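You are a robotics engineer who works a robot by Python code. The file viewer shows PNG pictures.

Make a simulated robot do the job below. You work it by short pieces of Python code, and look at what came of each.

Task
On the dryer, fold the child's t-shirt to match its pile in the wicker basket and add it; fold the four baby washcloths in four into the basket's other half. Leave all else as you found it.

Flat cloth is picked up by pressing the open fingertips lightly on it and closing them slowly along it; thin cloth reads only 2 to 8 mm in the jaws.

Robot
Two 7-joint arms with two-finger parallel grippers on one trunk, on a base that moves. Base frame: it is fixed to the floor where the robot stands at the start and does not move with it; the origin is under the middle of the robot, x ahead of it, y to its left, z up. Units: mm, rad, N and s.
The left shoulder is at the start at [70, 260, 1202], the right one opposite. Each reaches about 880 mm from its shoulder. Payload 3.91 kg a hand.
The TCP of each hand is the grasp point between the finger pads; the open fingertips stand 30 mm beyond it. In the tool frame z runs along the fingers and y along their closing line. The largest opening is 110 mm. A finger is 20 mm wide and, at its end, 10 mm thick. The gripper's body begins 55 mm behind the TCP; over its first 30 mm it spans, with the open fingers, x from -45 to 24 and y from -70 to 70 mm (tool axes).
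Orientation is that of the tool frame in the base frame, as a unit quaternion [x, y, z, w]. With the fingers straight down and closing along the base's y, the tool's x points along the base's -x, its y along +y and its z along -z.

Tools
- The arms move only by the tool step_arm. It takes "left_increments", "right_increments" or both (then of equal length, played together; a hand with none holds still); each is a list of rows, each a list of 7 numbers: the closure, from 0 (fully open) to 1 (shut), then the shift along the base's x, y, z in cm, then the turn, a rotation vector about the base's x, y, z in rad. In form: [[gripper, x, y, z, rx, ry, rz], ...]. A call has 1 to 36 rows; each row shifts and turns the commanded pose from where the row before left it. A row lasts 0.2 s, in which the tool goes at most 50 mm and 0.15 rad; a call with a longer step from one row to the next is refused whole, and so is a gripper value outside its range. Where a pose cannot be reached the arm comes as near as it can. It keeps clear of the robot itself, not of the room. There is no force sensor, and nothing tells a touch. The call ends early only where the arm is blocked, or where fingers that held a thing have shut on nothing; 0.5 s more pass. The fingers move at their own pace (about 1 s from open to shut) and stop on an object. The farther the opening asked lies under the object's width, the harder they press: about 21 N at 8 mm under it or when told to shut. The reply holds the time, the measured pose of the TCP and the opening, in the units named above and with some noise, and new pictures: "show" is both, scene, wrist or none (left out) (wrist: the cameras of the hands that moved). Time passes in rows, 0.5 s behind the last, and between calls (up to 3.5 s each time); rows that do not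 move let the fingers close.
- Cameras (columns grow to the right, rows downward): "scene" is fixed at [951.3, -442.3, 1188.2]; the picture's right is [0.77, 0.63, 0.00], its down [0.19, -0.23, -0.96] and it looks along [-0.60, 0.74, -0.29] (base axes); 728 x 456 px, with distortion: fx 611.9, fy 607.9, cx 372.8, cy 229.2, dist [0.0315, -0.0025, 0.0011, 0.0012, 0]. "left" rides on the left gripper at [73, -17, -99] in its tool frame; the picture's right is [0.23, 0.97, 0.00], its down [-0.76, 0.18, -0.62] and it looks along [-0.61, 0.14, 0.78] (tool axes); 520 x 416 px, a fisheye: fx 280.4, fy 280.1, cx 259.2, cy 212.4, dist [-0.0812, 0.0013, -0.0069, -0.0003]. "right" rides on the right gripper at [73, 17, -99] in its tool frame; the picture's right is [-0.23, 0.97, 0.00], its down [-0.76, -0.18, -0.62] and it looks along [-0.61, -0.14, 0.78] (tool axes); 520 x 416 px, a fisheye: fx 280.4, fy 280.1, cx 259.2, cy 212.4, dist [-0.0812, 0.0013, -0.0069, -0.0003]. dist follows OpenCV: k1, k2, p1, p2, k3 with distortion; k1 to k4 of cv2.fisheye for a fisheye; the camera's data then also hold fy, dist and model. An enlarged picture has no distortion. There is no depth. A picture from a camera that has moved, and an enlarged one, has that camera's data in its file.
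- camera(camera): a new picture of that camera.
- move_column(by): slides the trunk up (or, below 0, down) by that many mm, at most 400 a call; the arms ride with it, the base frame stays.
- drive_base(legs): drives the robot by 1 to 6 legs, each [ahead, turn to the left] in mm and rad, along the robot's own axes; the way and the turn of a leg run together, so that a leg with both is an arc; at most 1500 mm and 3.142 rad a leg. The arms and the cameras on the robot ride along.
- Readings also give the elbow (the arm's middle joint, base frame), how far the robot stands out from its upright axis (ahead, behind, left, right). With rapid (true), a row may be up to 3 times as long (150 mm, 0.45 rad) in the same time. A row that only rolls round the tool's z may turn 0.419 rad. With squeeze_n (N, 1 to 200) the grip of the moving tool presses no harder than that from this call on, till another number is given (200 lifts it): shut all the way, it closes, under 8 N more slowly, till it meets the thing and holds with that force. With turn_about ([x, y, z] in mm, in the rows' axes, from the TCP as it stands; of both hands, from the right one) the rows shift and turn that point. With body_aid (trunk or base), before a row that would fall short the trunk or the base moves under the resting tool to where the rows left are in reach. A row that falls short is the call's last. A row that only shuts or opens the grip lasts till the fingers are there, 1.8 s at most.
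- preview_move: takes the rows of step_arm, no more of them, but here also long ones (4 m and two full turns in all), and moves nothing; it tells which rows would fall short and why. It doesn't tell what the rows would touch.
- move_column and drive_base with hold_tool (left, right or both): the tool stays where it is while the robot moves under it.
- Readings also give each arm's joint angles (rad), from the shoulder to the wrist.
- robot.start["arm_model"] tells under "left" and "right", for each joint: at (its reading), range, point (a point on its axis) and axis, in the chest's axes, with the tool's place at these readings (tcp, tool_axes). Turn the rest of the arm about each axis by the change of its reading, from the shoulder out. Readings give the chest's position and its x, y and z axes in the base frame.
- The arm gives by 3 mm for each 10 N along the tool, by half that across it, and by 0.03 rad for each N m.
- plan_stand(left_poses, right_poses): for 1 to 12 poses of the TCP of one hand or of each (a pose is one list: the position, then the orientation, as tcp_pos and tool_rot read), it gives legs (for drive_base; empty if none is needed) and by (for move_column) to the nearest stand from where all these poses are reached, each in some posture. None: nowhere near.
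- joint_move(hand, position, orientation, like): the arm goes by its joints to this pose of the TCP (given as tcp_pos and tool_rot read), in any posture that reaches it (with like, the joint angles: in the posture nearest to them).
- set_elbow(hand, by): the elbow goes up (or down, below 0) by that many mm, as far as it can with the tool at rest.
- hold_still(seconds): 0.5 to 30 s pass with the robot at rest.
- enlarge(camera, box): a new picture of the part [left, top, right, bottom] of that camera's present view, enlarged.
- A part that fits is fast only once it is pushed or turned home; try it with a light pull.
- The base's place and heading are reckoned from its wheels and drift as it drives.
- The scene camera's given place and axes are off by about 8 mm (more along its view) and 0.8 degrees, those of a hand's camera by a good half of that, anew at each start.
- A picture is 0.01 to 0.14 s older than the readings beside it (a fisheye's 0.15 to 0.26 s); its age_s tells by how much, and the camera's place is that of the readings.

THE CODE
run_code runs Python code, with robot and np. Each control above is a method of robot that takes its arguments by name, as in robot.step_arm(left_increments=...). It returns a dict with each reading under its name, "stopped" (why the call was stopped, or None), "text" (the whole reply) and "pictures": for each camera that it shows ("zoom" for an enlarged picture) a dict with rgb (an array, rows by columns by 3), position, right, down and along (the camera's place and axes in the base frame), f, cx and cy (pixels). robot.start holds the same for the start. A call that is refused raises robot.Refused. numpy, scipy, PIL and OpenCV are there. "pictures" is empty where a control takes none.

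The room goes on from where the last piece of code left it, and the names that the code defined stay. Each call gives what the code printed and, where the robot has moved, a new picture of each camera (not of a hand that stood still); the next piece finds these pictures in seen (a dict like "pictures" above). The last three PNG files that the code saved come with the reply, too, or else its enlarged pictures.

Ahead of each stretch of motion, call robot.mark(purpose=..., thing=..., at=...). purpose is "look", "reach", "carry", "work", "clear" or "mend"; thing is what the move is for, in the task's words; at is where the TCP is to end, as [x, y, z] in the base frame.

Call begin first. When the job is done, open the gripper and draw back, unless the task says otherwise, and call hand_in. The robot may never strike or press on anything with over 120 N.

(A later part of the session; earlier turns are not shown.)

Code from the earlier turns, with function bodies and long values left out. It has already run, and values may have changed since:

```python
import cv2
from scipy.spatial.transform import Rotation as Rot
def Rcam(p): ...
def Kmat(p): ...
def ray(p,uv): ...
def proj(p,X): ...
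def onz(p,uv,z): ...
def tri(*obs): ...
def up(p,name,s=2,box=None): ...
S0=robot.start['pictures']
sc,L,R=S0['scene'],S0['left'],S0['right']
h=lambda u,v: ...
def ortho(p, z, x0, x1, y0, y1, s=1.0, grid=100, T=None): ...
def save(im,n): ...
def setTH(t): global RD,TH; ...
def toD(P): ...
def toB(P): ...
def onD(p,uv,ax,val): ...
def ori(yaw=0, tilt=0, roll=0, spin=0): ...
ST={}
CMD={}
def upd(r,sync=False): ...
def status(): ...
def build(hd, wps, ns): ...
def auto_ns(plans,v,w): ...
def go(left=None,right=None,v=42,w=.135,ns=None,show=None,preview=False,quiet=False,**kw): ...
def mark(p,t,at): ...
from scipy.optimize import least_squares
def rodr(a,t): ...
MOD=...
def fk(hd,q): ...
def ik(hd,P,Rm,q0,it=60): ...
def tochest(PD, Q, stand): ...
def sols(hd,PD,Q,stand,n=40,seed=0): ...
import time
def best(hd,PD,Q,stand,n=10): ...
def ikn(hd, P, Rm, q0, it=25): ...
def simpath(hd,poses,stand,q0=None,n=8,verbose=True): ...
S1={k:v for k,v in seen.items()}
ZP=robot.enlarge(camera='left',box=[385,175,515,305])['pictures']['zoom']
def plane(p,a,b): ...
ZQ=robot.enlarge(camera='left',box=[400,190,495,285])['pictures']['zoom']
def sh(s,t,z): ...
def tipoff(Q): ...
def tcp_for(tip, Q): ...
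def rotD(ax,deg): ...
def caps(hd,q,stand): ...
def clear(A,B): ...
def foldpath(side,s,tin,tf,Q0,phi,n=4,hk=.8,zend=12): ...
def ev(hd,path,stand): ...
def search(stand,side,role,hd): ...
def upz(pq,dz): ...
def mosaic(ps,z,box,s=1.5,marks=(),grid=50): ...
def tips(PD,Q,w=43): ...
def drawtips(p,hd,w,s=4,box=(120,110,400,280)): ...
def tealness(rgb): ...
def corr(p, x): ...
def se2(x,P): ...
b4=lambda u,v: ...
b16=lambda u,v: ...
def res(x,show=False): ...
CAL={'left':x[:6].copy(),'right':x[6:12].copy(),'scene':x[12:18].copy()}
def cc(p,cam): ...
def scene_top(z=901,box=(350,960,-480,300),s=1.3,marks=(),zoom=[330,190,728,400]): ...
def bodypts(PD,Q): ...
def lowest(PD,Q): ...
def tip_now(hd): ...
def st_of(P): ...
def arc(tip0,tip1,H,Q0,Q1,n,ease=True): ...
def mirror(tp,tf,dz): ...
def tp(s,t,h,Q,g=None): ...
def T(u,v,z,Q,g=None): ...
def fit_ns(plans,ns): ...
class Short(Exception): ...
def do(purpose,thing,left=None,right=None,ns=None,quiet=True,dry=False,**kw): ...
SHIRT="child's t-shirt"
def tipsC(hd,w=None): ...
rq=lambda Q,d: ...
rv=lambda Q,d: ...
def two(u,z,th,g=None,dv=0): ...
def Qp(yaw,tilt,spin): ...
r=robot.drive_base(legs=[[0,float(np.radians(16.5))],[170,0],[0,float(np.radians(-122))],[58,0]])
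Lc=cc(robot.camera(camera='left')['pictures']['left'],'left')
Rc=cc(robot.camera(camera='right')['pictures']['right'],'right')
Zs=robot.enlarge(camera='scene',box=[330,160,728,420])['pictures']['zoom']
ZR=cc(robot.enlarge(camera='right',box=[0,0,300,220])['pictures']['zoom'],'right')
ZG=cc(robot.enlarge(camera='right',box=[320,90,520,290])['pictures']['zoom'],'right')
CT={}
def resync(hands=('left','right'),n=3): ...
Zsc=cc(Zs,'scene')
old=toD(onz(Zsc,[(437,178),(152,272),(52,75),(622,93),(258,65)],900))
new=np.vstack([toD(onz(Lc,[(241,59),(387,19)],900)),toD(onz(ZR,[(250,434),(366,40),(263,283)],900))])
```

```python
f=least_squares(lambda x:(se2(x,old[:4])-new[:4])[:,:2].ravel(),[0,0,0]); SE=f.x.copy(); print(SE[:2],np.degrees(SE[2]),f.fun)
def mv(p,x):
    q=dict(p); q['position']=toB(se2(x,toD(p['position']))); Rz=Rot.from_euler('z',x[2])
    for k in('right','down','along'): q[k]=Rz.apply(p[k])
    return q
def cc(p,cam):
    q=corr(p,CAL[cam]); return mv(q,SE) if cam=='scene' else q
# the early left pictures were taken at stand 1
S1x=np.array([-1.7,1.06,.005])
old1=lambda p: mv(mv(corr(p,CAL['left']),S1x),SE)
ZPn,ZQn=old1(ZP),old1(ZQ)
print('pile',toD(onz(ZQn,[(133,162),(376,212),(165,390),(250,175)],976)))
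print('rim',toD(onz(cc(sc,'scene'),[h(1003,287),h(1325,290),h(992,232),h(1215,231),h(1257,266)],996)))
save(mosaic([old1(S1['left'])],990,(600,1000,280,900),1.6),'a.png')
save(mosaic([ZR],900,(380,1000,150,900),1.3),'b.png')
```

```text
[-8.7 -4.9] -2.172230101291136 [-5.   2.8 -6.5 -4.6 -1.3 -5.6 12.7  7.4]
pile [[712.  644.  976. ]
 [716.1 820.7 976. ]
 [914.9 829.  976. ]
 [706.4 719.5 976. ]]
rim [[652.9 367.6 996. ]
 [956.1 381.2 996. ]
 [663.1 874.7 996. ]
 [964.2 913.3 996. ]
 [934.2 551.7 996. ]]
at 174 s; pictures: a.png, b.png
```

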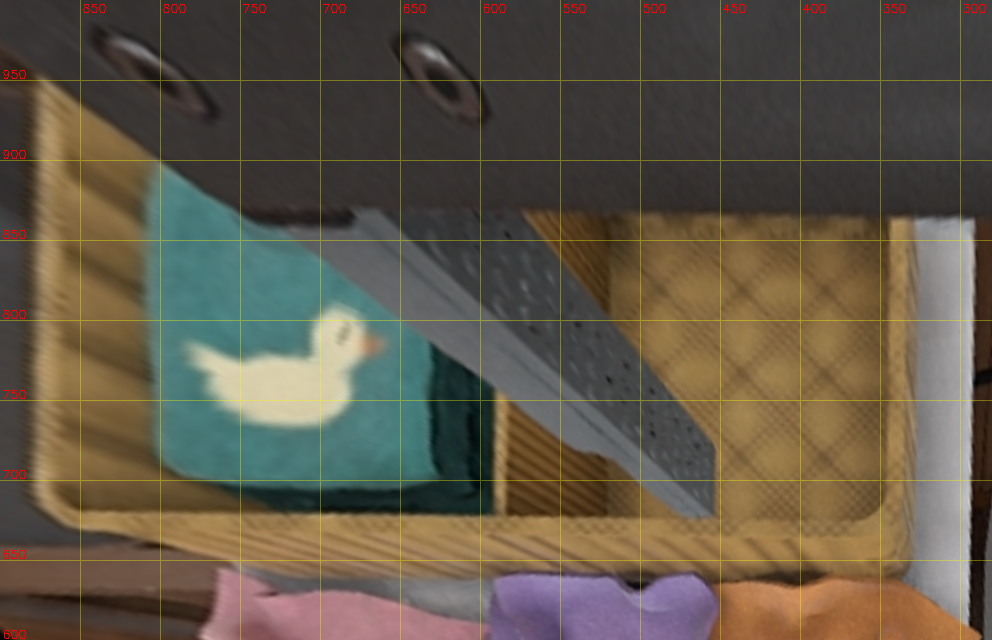

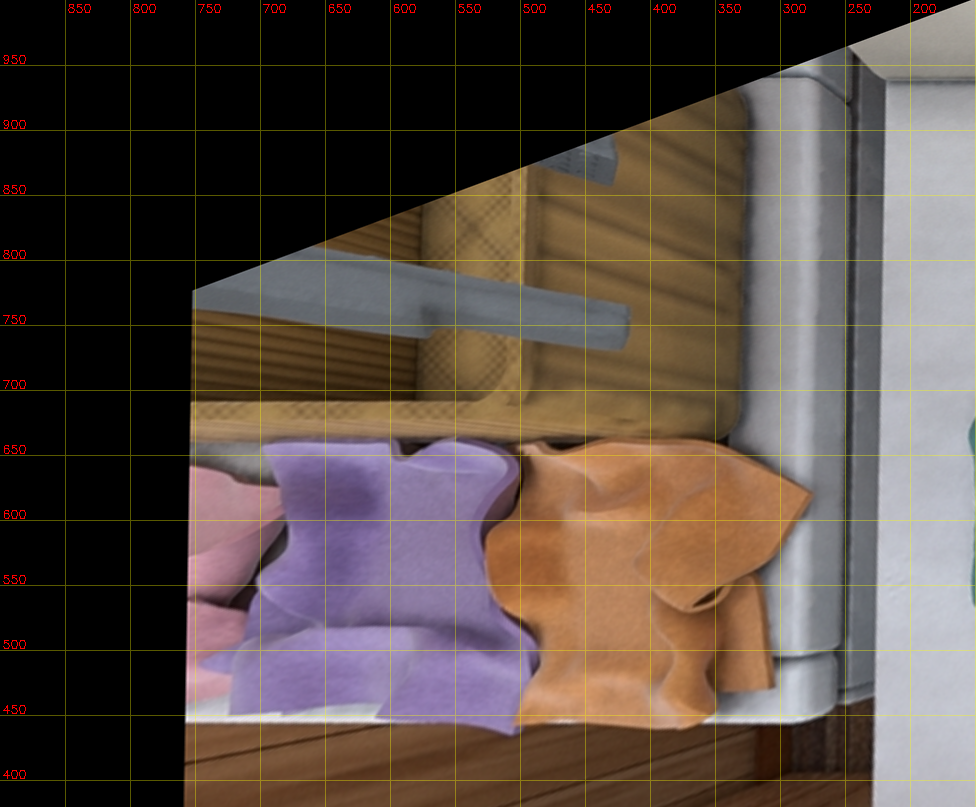

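```python
Qk=ori(-2,24,0,-90)
Qnow=CMD['left'][1]
W=[T(660,110,1080,ori(-20,26,0,160),.6),T(600,80,1040,ori(-8,25,0,-145),.6),T(535,40,985,Qk,.6)]
do('reach',SHIRT,left=W,dry=True)
print([round((W[i][1]*(W[i-1][1] if i else Qnow).inv()).magnitude(),2) for i in range(3)])
o=simpath('left',[w[:2] for w in W]+[T(540,38,912,Qk)[:2],T(640,100,1150,Qp(-2,45,-90))[:2],T(760,420,1200,Qp(3,55,-90))[:2],T(900,730,1170,Qp(4,60,-90))[:2],T(730,730,995,Qp(0,45,-90))[:2]],(57,133,-19.7,1311))
```

```text
23 every row is in reach
[0.83, 1.15, 1.06]
   left [ 653.  110. 1110.] worst 0.000 end 0.000 margin 0.34 [ 2.   0.4 -2.   2.  -1.1 -0.2 -0.4] [ 567.  364. 1440.]
   left [ 594.   85. 1070.] worst 0.000 end 0.000 margin 0.36 [ 2.   0.2 -2.2  2.1 -1.1 -0.2  1.1] [ 553.  273. 1453.]
   left [ 523.   40. 1012.] worst 0.000 end 0.000 margin 0.30 [ 1.9 -0.1 -2.2  2.  -1.1 -0.3  2.4] [ 528.  174. 1414.]
   left [528.  38. 939.] worst 0.000 end 0.000 margin 0.30 [ 1.7 -0.1 -2.2  1.9 -1.2 -0.4  2.3] [ 543.  172. 1335.]
   left [ 619.  101. 1171.] worst 0.000 end 0.000 margin 0.27 [ 2.3  0.  -2.3  2.2 -1.2 -0.3  2.3] [ 489.  241. 1543.]
   left [ 735.  419. 1217.] worst 0.000 end 0.000 margin 0.18 [ 2.3  1.2 -2.2  2.2 -1.2 -0.7  1.2] [ 448.  633. 1412.]
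   left [ 874.  728. 1185.] worst 0.000 end 0.000 margin 0.37 [ 2.1  1.4 -2.2  1.1 -0.4  0.   0.1] [ 412.  675. 1334.]
   left [ 709.  730. 1016.] worst 0.000 end 0.000 margin 0.37 [ 1.9  1.8 -2.2  1.5 -0.5 -0.1  0. ] [ 298.  722. 1278.]
at 174 s; pictures: scene
```

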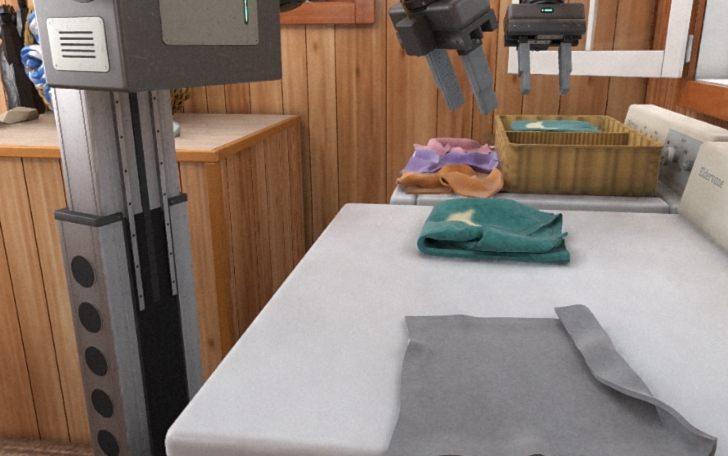

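```python
do('reach',SHIRT,left=W,quiet=False); print(ST['chest axes'])
Lc=cc(robot.camera(camera='left')['pictures']['left'],'left'); Rc=cc(robot.camera(camera='right')['pictures']['right'],'right')
save(mosaic([Lc,Rc],920,(440,780,-110,190),2.2,tipsC('left')),'a.png')
```

```text
left D [ 514.8   42.3 1016. ] err [-8.   1.8  3.6] rot err 0.005 w 44.9 elb [ 532.  184. 1401.] q [1.85, -0.07, -2.13, 2.04, -1.24, -0.28, 2.38]
right D [ 570.  -169.6 1149.5] err [-5.7  0.8  4.1] rot err 0.009 w 44.5 elb [ 286. -385. 1440.] q [1.99, 0.48, -2.02, 1.76, -0.77, 0.19, -1.25]
base D [ 50.1 135.1] head -19.7 chest z 1311.1 t 178.8 stopped None
[[0.982, 0.1886, -0.0003], [-0.1886, 0.982, 0.0002], [0.0003, -0.0002, 1.0]]
at 179 s; pictures: scene, right, left, a.png
```

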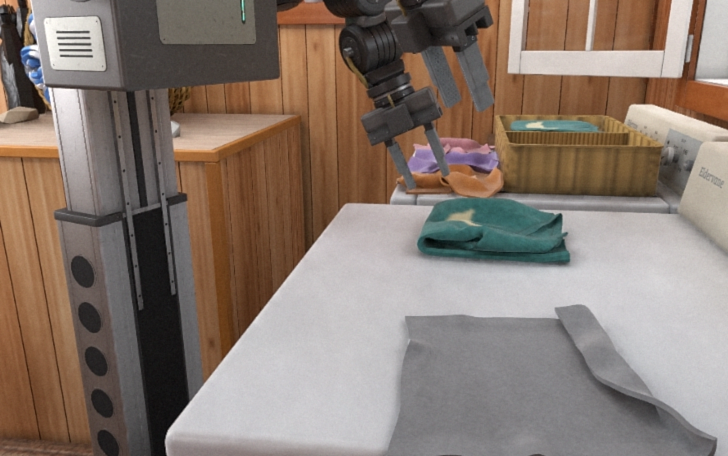

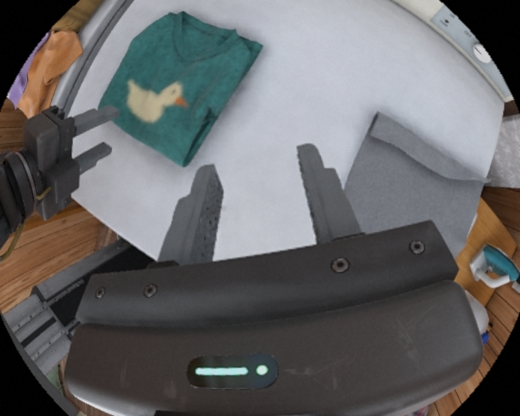

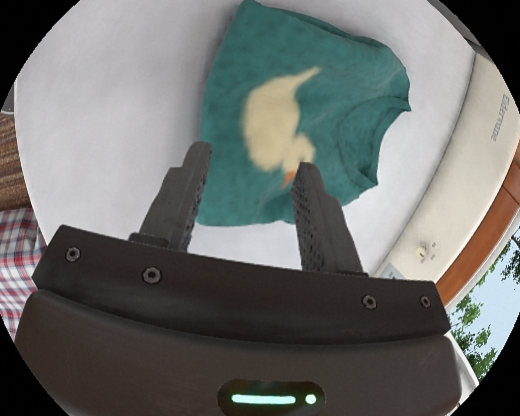

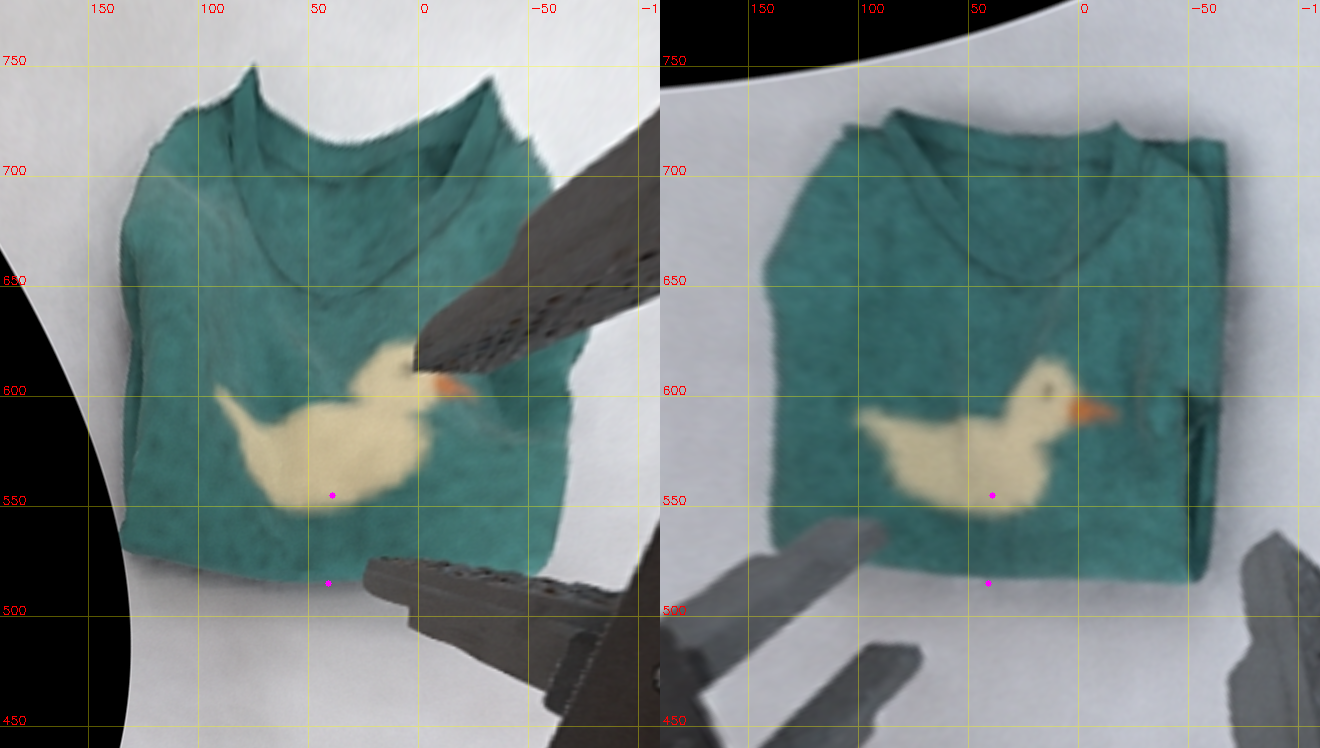

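```python
resync()
ZR=cc(robot.enlarge(camera='right',box=[0,0,300,220])['pictures']['zoom'],'right')
new=np.vstack([toD(onz(Rc,[(263,43)],900)),toD(onz(ZR,[(250,434),(366,40)],900))]); print(new)
f=least_squares(lambda x:(se2(x,old[[0,2,3]])-new)[:,:2].ravel(),[0,0,0]); SE=f.x.copy(); print(SE[:2],np.degrees(SE[2]),f.fun)
def Tm(u,v,z,Q,g=None): return (np.array([u,v,z],float)-tipoff(Q),Q,g)   # middle of the fingertips at (u,v,z)
def lowtip(P,Q,w): return min((P+toD(Q.apply([x,s*(w/2+y),30])))[2] for x in(-8,8) for s in(1,-1) for y in(0,7))
a=Tm(531,37,913,Qk,.6); b=Tm(537,37,906,Qk,1); print(lowtip(a[0],Qk,44),lowtip(b[0],Qk,4))
do('reach',SHIRT,left=[Tm(528,38,950,Qk,.6),a],ns=[2,3],quiet=False)
z=robot.enlarge(camera='scene',box=[380,180,540,280])
```

```text
left resync shift [-7.4  2.6  3.9] 0.005
right resync shift [-6.5  2.   3.3] 0.008
[[726.  -58.9 900. ]
 [363.6 230.  900. ]
 [937.3 226.3 900. ]]
[-15.6   1.3] -2.4447257070533945 [-5.8  2.3 -1.4 -3.7  7.1  1.4]
901.2046373508018 902.3393702123178
left D [518.4  36.  940.5] err [-0.4 -1.5  0.1] rot err 0.006 w 44.5 elb [ 536.  169. 1336.] q [1.69, -0.1, -2.23, 1.9, -1.17, -0.41, 2.31]
right D [ 569.8 -169.6 1149.8] err [ 0.5 -1.2  1.1] rot err 0.004 w 44.5 elb [ 285. -385. 1440.] q [1.99, 0.48, -2.02, 1.76, -0.77, 0.19, -1.25]
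base D [ 50.1 135.1] head -19.7 chest z 1310.7 t 180.2 stopped None
at 180 s; pictures: scene, left, 277_zoom.png, 280_zoom.png
```

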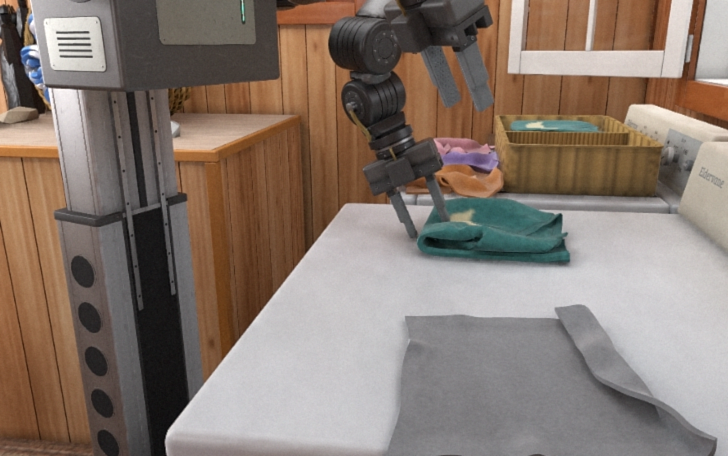

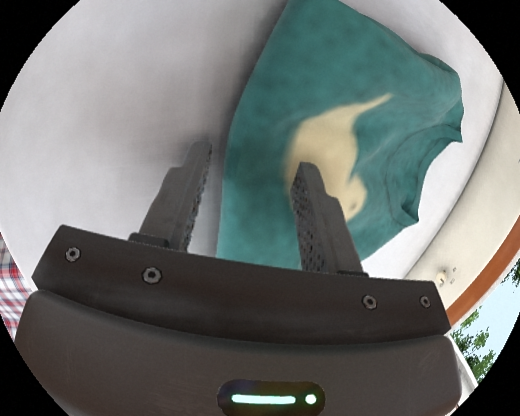

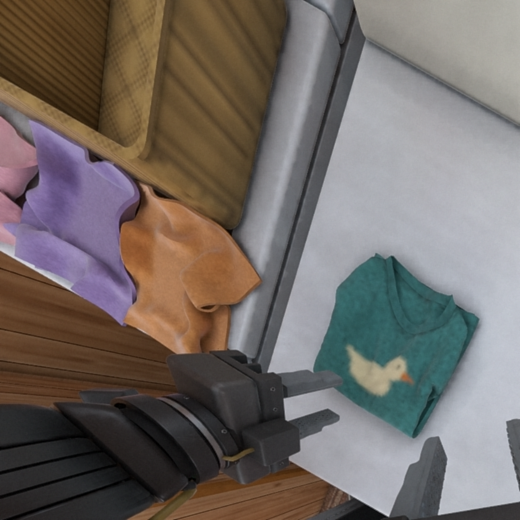

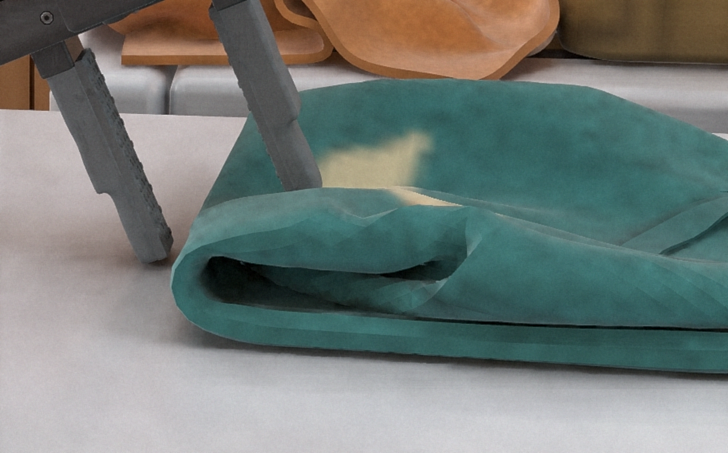

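```python
do('work',SHIRT,left=[Tm(549,37,904.5,Qk,1),(None,None,1)],ns=[7,2],quiet=False)
z=robot.enlarge(camera='scene',box=[380,180,540,280])
```

```text
left D [535.2  36.7 933. ] err [-1.6 -0.8  1.1] rot err 0.004 w 7.4 elb [ 541.  178. 1330.] q [1.67, -0.08, -2.24, 1.84, -1.14, -0.41, 2.23]
right D [ 569.3 -169.6 1150. ] err [ 0.  -1.2  1.3] rot err 0.001 w 44.5 elb [ 285. -385. 1440.] q [1.99, 0.48, -2.02, 1.76, -0.77, 0.19, -1.25]
base D [ 50.1 135.1] head -19.7 chest z 1310.6 t 187.0 stopped None
at 187 s; pictures: scene, left, 284_zoom.png
```

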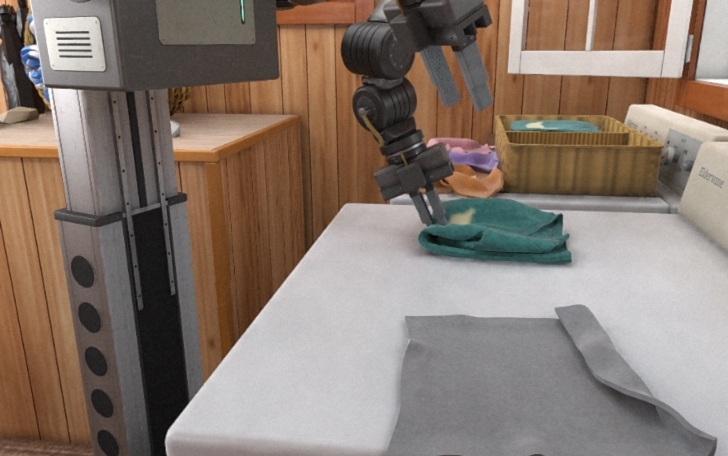

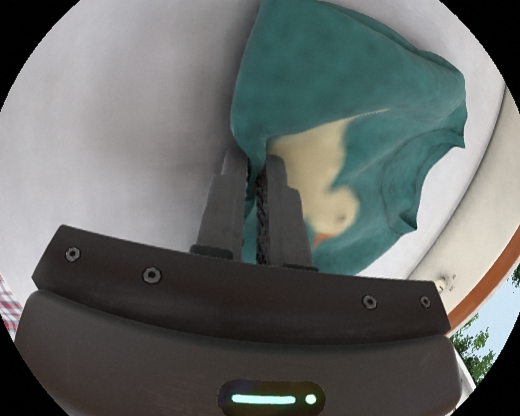

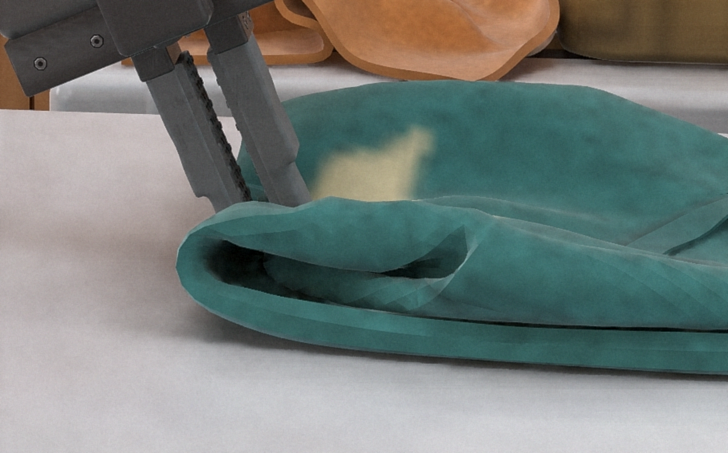

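```python
W=[Tm(575,37,965,Qp(-2,26,-90)),Tm(650,45,1060,Qp(-2,32,-90)),Tm(700,110,1165,Qp(-2,40,-90)),Tm(730,230,1215,Qp(0,46,-90))]
do('carry',SHIRT,left=W,ns=[3,4,4,4],quiet=False)
z=robot.enlarge(camera='scene',box=[420,0,700,200])
```

```text
left D [ 707.9  228.3 1234.8] err [-0.5 -1.7 -1. ] rot err 0.005 w 3.9 elb [ 507.  437. 1527.] q [2.33, 0.55, -2.24, 2.1, -1.23, -0.36, 1.78]
right D [ 570.  -170.7 1149.2] err [ 0.7 -2.4  0.5] rot err 0.003 w 44.5 elb [ 285. -385. 1440.] q [1.99, 0.48, -2.02, 1.76, -0.77, 0.19, -1.25]
base D [ 50.1 135.1] head -19.7 chest z 1310.9 t 190.8 stopped None
at 191 s; pictures: scene, left, 288_zoom.png
```

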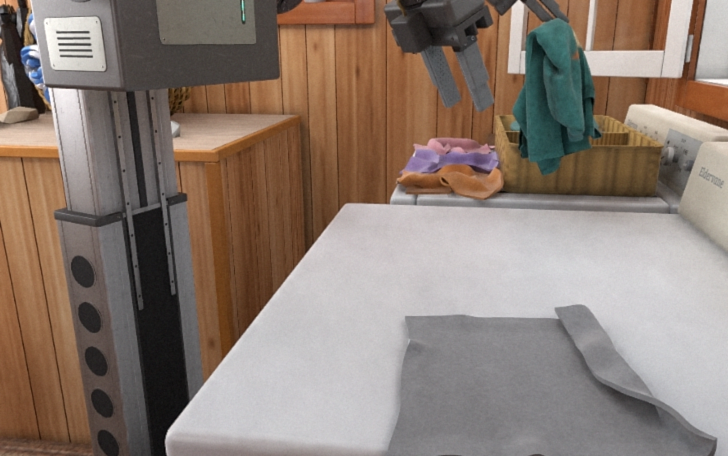

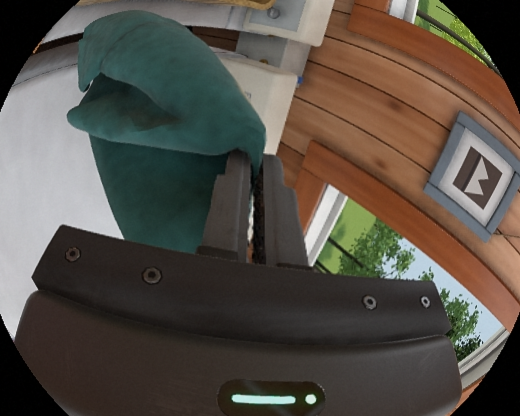

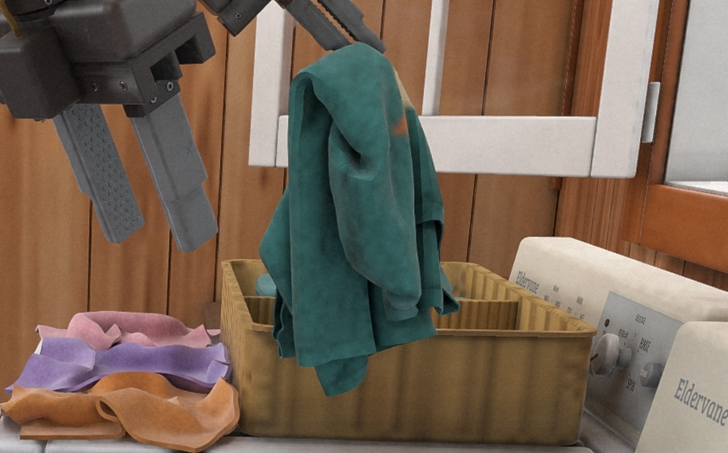

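```python
Za=cc(robot.enlarge(camera='scene',box=[470,5,650,185])['pictures']['zoom'],'scene')
Zb=cc(robot.enlarge(camera='left',box=[40,0,300,270])['pictures']['zoom'],'left')
save(cv2.resize(Za['rgb'],None,fx=2,fy=2,interpolation=cv2.INTER_CUBIC),'a.png'); save(cv2.resize(Zb['rgb'],None,fx=1.7,fy=1.7,interpolation=cv2.INTER_CUBIC),'b.png')
Sc=cc(seen['scene'],'scene')
for v in(150,230,310): print(v,onD(Sc,[(547,174),(528,160),(591,147),(601,135),(513,112),(553,20)],1,v).round().tolist())
```

```text
150 [[710.0, 150.0, 980.0], [678.0, 150.0, 1002.0], [774.0, 150.0, 1025.0], [787.0, 150.0, 1045.0], [649.0, 150.0, 1080.0], [700.0, 150.0, 1219.0]]
230 [[721.0, 230.0, 964.0], [687.0, 230.0, 988.0], [790.0, 230.0, 1013.0], [804.0, 230.0, 1034.0], [656.0, 230.0, 1072.0], [710.0, 230.0, 1222.0]]
310 [[732.0, 310.0, 948.0], [695.0, 310.0, 974.0], [806.0, 310.0, 1001.0], [822.0, 310.0, 1023.0], [662.0, 310.0, 1064.0], [720.0, 310.0, 1225.0]]
at 194 s; pictures: a.png, b.png
```

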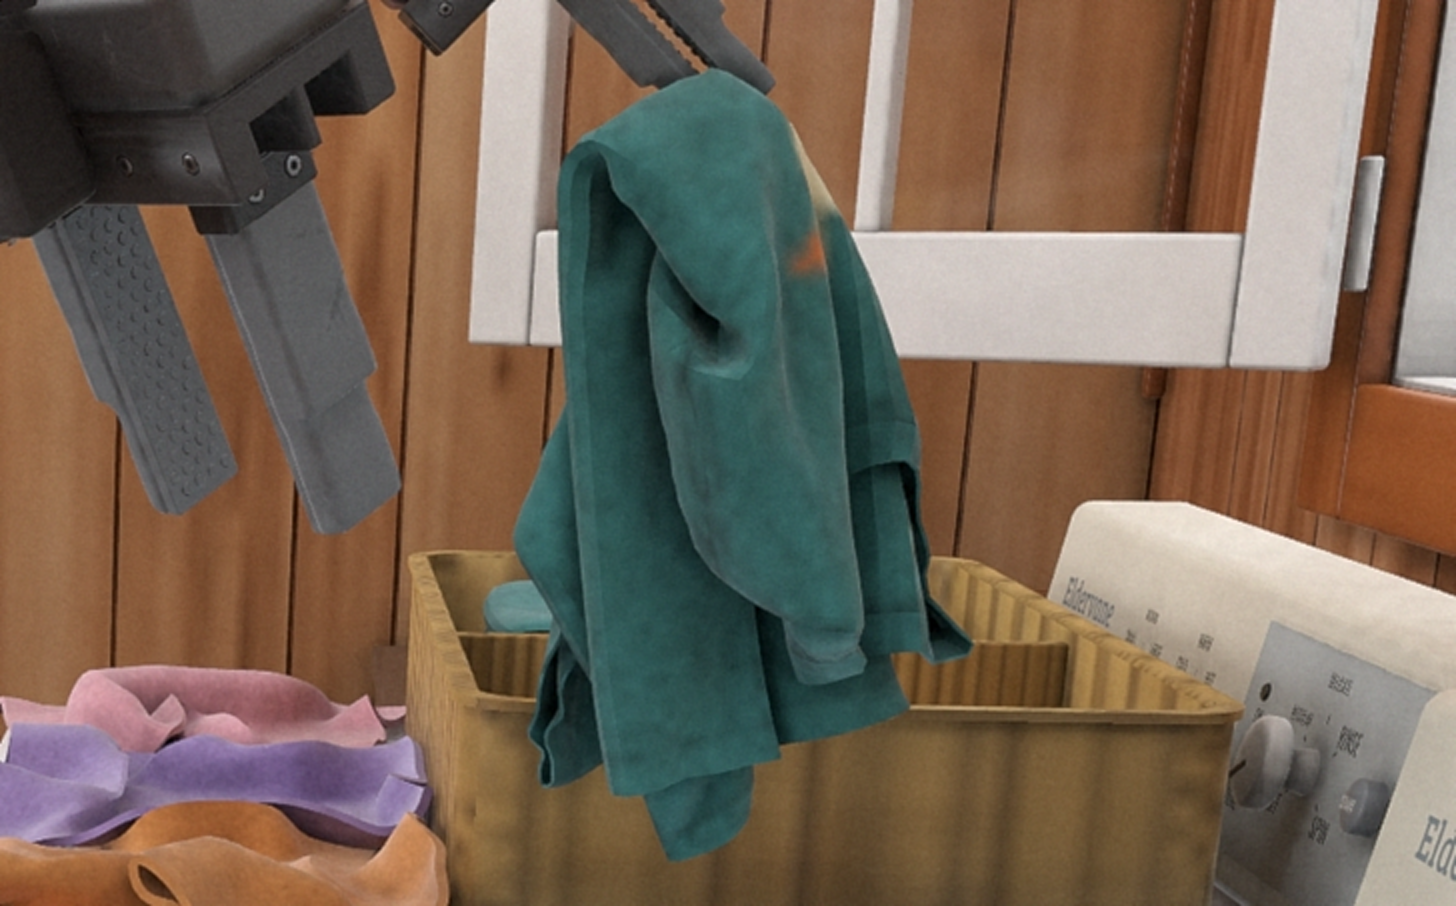

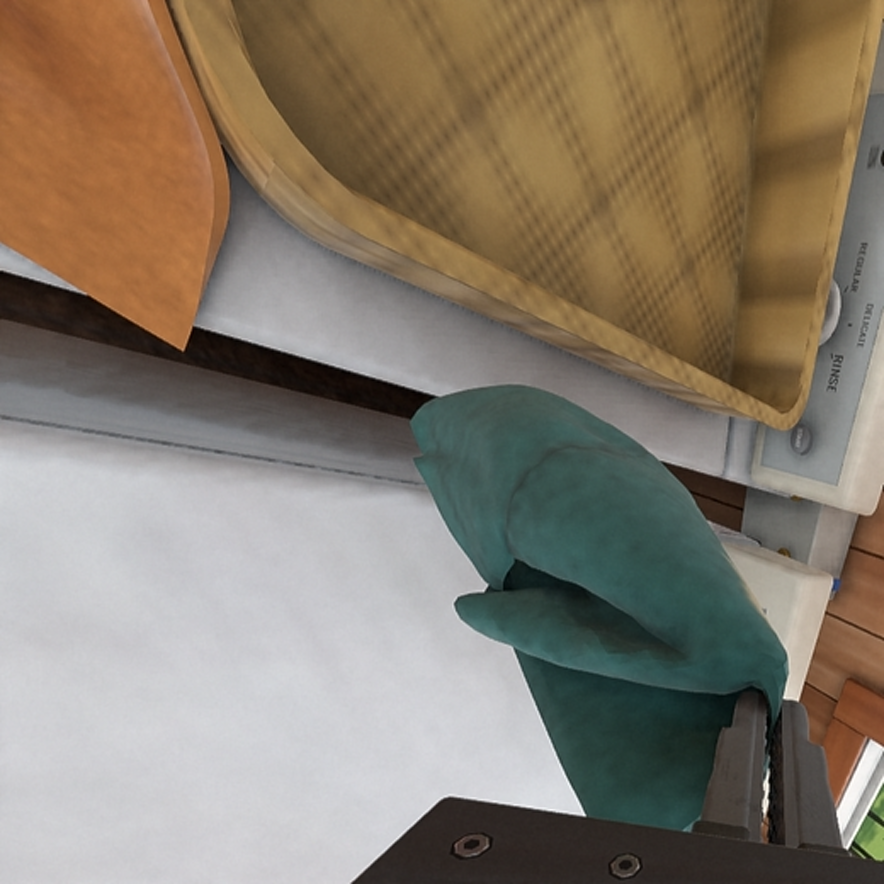

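```python
for hd in MOD: MOD[hd]['rng'][6]=[-9,9]
def feas(hd,PQ,stand):
    P,Rm=tochest(PQ[0],PQ[1],stand); lo,hi=MOD[hd]['rng'].T; bestm=None
    for q0 in ([1.7,.5,-1.9,1.2,-.8,0,0],[1.6,0,-2,.5,-.5,0,0]):
        q,e,_=ikn(hd,P,Rm,np.array(q0),40); q,e,_=ikn(hd,P,Rm,q)
        if e<3e-3:
            m=np.minimum(q-lo,hi-q).min()
            if bestm is None or m>bestm[0]: bestm=(m,q)
    return bestm
t0=time.time()
for head in (15,22,30):
  for cz in (1200,1300):
    stand=(92,312,head,cz); print(stand)
    for hd,v,yaws in(('left',795,(0,12)),('right',665,(15,30,45))):
        for u,z,tilts in((885,1165,(55,70,80)),(850,1130,(55,70)),(722,992,(30,45))):
            out=[]
            for yaw in yaws:
                for tl in tilts:
                    f=feas(hd,Tm(u,v,z,Qp(yaw,tl,-90)),stand)
                    if f and f[0]>.05: out.append((yaw,tl,round(float(f[0]),2)))
            print('   ',hd,u,out)
for hd in MOD: MOD[hd]['rng']=MOD[hd]['rng0'].copy()
print(time.time()-t0)
```

```text
(92, 312, 15, 1200)
    left 885 [(0, 55, 0.62), (0, 70, 0.9), (0, 80, 0.92), (12, 55, 0.65), (12, 70, 0.88), (12, 80, 0.87)]
    left 850 [(0, 55, 0.76), (0, 70, 0.9), (12, 55, 0.65), (12, 70, 0.87)]
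    left 722 [(0, 30, 0.43), (0, 45, 0.73), (12, 30, 0.37), (12, 45, 0.58)]
    right 885 [(45, 70, 0.12), (45, 80, 0.18)]
    right 850 [(45, 70, 0.18)]
    right 722 [(45, 45, 0.07)]
(92, 312, 15, 1300)
    left 885 [(0, 55, 0.76), (0, 70, 0.88), (0, 80, 0.89), (12, 55, 0.77), (12, 70, 0.85), (12, 80, 0.83)]
    left 850 [(0, 55, 0.84), (0, 70, 0.86), (12, 55, 0.82), (12, 70, 0.83)]
    left 722 [(0, 30, 0.61), (0, 45, 0.77), (12, 30, 0.52), (12, 45, 0.77)]
    right 885 [(45, 70, 0.12), (45, 80, 0.17)]
    right 850 [(45, 70, 0.17)]
    right 722 [(45, 45, 0.06)]
(92, 312, 22, 1200)
    left 885 [(0, 55, 0.15), (0, 70, 0.69), (0, 80, 0.76), (12, 55, 0.23), (12, 70, 0.65), (12, 80, 0.72)]
    left 850 [(0, 55, 0.66), (0, 70, 0.83), (12, 55, 0.62), (12, 70, 0.78)]
    left 722 [(0, 30, 0.46), (0, 45, 0.74), (12, 30, 0.39), (12, 45, 0.61)]
    right 885 [(15, 70, 0.05), (30, 70, 0.19), (30, 80, 0.24), (45, 55, 0.18), (45, 70, 0.25), (45, 80, 0.24)]
    right 850 [(30, 55, 0.12), (30, 70, 0.21), (45, 55, 0.25), (45, 70, 0.24)]
    right 722 [(30, 45, 0.11), (45, 30, 0.11), (45, 45, 0.23)]
(92, 312, 22, 1300)
    left 885 [(0, 55, 0.31), (0, 70, 0.7), (0, 80, 0.74), (12, 55, 0.37), (12, 70, 0.66), (12, 80, 0.7)]
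    left 850 [(0, 55, 0.7), (0, 70, 0.82), (12, 55, 0.66), (12, 70, 0.78)]
    left 722 [(0, 30, 0.62), (0, 45, 0.78), (12, 30, 0.54), (12, 45, 0.79)]
    right 885 [(30, 55, 0.07), (30, 70, 0.21), (30, 80, 0.24), (45, 55, 0.23), (45, 70, 0.25), (45, 80, 0.23)]
    right 850 [(30, 55, 0.14), (30, 70, 0.21), (45, 55, 0.25), (45, 70, 0.24)]
    right 722 [(30, 45, 0.09), (45, 30, 0.1), (45, 45, 0.21)]
(92, 312, 30, 1200)
    left 885 [(0, 80, 0.41), (12, 70, 0.22), (12, 80, 0.41)]
    left 850 [(0, 55, 0.2), (0, 70, 0.55), (12, 55, 0.23), (12, 70, 0.52)]
    left 722 [(0, 30, 0.48), (0, 45, 0.76), (12, 30, 0.42), (12, 45, 0.65)]
    right 885 [(15, 70, 0.22), (15, 80, 0.24), (30, 55, 0.23), (30, 70, 0.24), (30, 80, 0.22), (45, 55, 0.22), (45, 70, 0.23), (45, 80, 0.23)]
    right 850 [(15, 55, 0.17), (15, 70, 0.22), (30, 55, 0.26), (30, 70, 0.25), (45, 55, 0.24), (45, 70, 0.23)]
    right 722 [(15, 30, 0.12), (15, 45, 0.15), (30, 30, 0.24), (30, 45, 0.28), (45, 30, 0.27), (45, 45, 0.29)]
(92, 312, 30, 1300)
    left 885 [(0, 80, 0.25), (12, 70, 0.27), (12, 80, 0.38)]
    left 850 [(0, 55, 0.28), (0, 70, 0.53), (12, 55, 0.28), (12, 70, 0.51)]
    left 722 [(0, 30, 0.53), (0, 45, 0.74), (12, 30, 0.51), (12, 45, 0.7)]
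    right 885 [(15, 55, 0.15), (15, 70, 0.23), (15, 80, 0.24), (30, 55, 0.24), (30, 70, 0.23), (30, 80, 0.19), (45, 55, 0.23), (45, 70, 0.23), (45, 80, 0.22)]
    right 850 [(15, 55, 0.19), (15, 70, 0.22), (30, 55, 0.24), (30, 70, 0.23), (45, 55, 0.23), (45, 70, 0.23)]
    right 722 [(15, 30, 0.11), (15, 45, 0.13), (30, 30, 0.23), (30, 45, 0.27), (45, 30, 0.25), (45, 45, 0.25)]
2.749715805053711
at 194 s; pictures: none, as the robot has not moved
```

```python
W=[Tm(790,90,1200,Qp(-3,46,-90)),Tm(800,25,1165,Qp(-4,46,-90)),Tm(755,20,1100,Qp(-4,44,-90)),Tm(670,20,1005,Qp(-4,40,-90)),Tm(580,20,925,Qp(-4,36,-90))]
do('mend',SHIRT,left=W,ns=[4,2,3,4,5],quiet=False)
z=robot.enlarge(camera='scene',box=[400,150,680,320]); z=robot.enlarge(camera='right',box=[80,0,380,200])
```

```text
left D [561.5  20.2 948.6] err [-0.9 -1.  -0.7] rot err 0.003 w 3.9 elb [ 527.  154. 1326.] q [1.66, -0.15, -2.26, 1.8, -1.27, -0.56, 2.31]
right D [ 569.8 -169.8 1149.5] err [ 0.5 -1.4  0.8] rot err 0.003 w 44.5 elb [ 285. -385. 1440.] q [1.99, 0.48, -2.02, 1.76, -0.77, 0.19, -1.25]
base D [ 50.1 135.1] head -19.7 chest z 1310.9 t 199.1 stopped None
at 199 s; pictures: scene, left, 294_zoom.png, 295_zoom.png
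```

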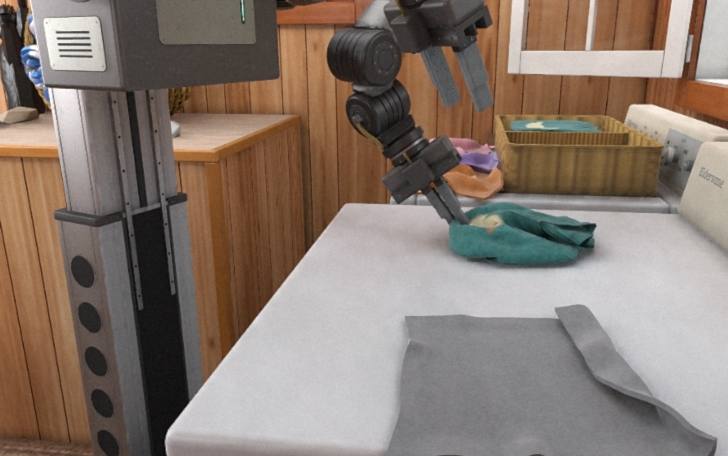

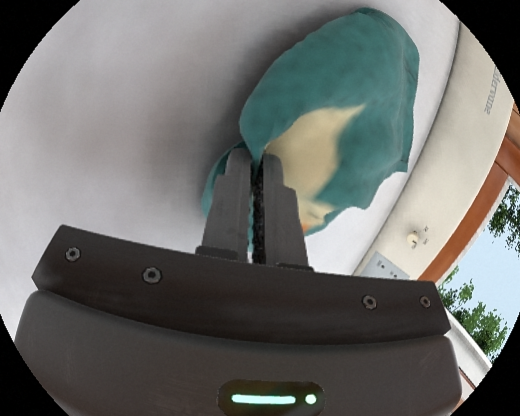

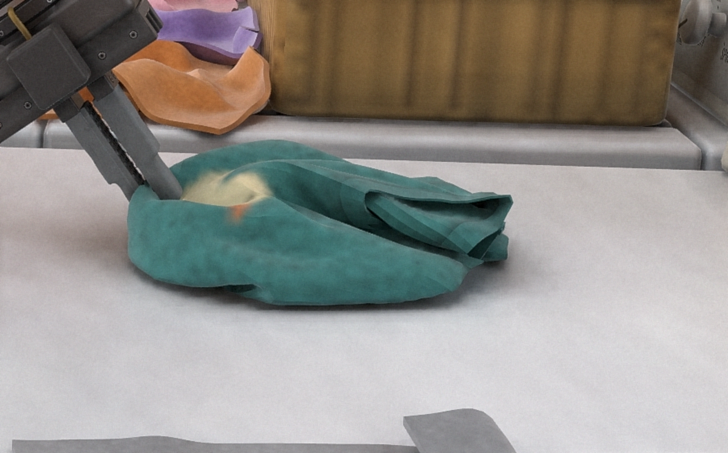

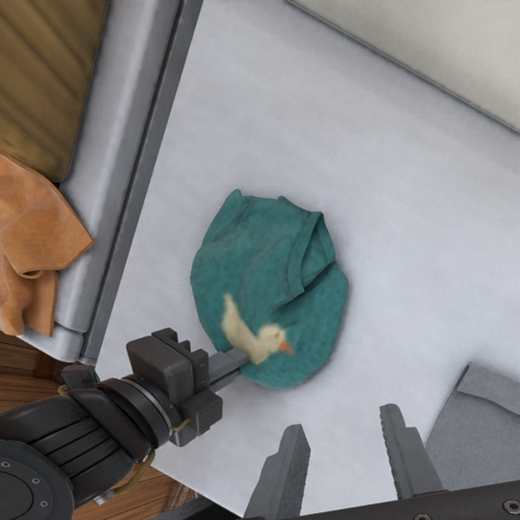

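```python
do('clear',SHIRT,left=[Tm(576,20,928,Qp(-4,36,-90),.72),Tm(545,25,985,Qp(-4,32,-90),.66)],ns=[3,3])
WL=[T(620,70,1040,ori(-10,28,0,-140),.66),T(720,70,1040,ori(-25,30,0,170),.66)]
WR=[T(640,-130,1080,ori(45,28,0,180),.66),T(700,-95,1040,ori(45,30,0,180),.66)]
do('mend',SHIRT,left=WL,right=WR,quiet=False)
ZL=cc(robot.enlarge(camera='left',box=[110,0,420,280])['pictures']['zoom'],'left'); ZR=cc(robot.enlarge(camera='right',box=[100,0,410,280])['pictures']['zoom'],'right')
ZA=cc(robot.enlarge(camera='scene',box=[440,180,620,290])['pictures']['zoom'],'scene')
```

```text
left D [ 712.1   71.6 1068.7] err [ 0.1 -0.6 -1.2] rot err 0.003 w 38.2 elb [ 570.  331. 1415.] q [1.91, 0.33, -2.19, 1.7, -0.87, -0.25, -0.5]
right D [ 695.8 -103.1 1070.6] err [ 1.5 -2.4  0.6] rot err 0.007 w 38.6 elb [ 381. -274. 1364.] q [1.75, 0.11, -2.07, 1.13, -0.65, 0.35, -1.46]
base D [ 50.1 135.1] head -19.7 chest z 1310.9 t 206.4 stopped None
at 206 s; pictures: scene, right, left, 301_zoom.png, 302_zoom.png, 303_zoom.png
```

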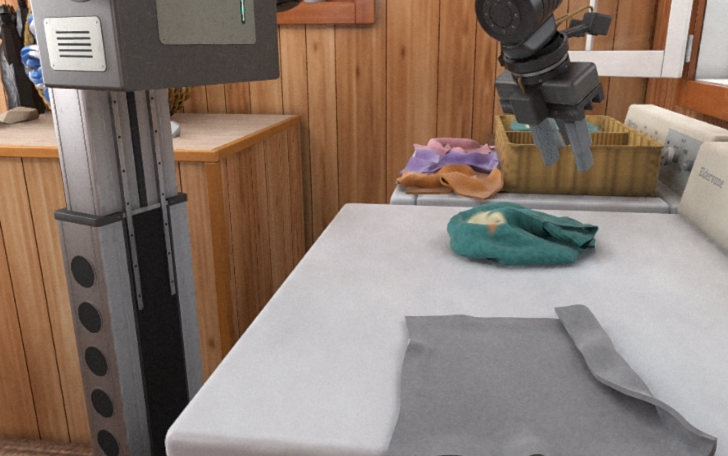

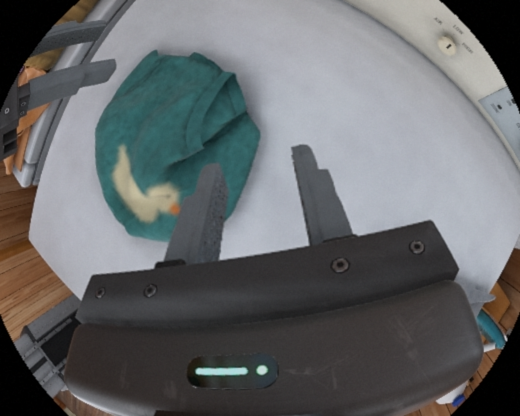

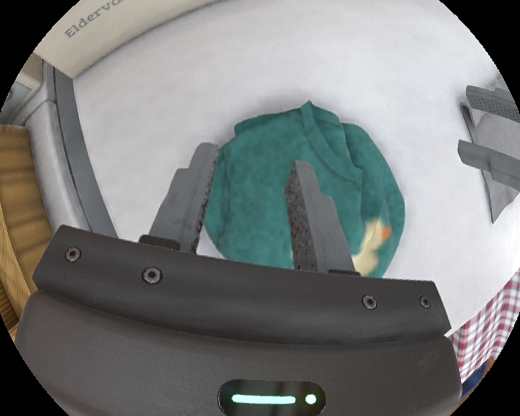

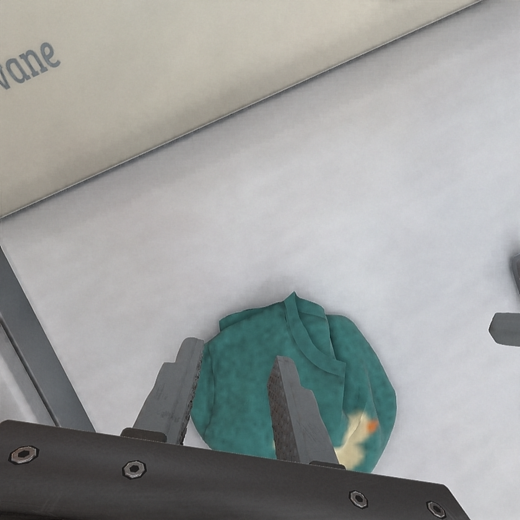

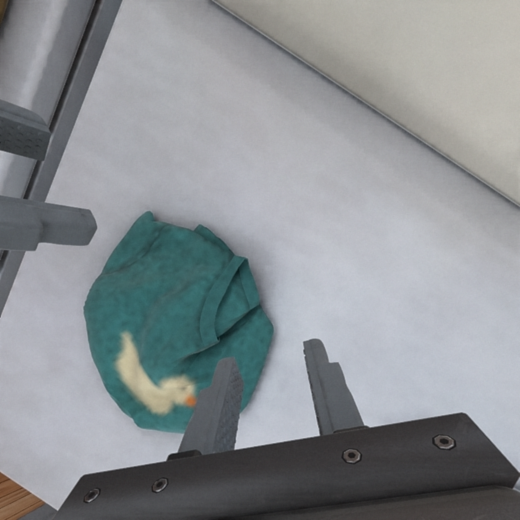

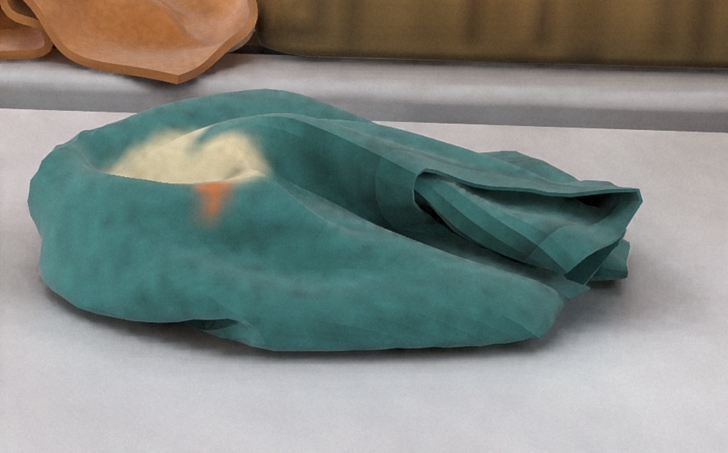

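```python
ZL=cc(robot.enlarge(camera='left',box=[200,80,400,220])['pictures']['zoom'],'left'); ZR=cc(robot.enlarge(camera='right',box=[125,35,275,185])['pictures']['zoom'],'right')
Lc=cc(seen['left'],'left'); Rc=cc(seen['right'],'right')
save(np.hstack([ZL['rgb'][:ZR['rgb'].shape[0]] if ZL['rgb'].shape[0]>=ZR['rgb'].shape[0] else np.vstack([ZL['rgb'],np.zeros((ZR['rgb'].shape[0]-ZL['rgb'].shape[0],520,3),np.uint8)]),ZR['rgb']]),'a.png')
save(mosaic([ZL,ZR],922,(620,820,-90,150),3.2,grid=20),'b.png')
for nm,a,b in(('left collar tip',(310,100),(235,73)),('corner',(236,126),(193,53)),('neck front',(361,171),(189,150))):
    X,e=tri((Lc,a),(Rc,b)); print(nm,toD(X),e)
```

```text
left collar tip [767.3  -9.8 933.2] [1.4, 1.4]
corner [773.8  64.3 900.6] [2.0, 2.0]
neck front [685.  -22.5 956.5] [5.8, 5.8]
at 206 s; pictures: a.png, b.png
```

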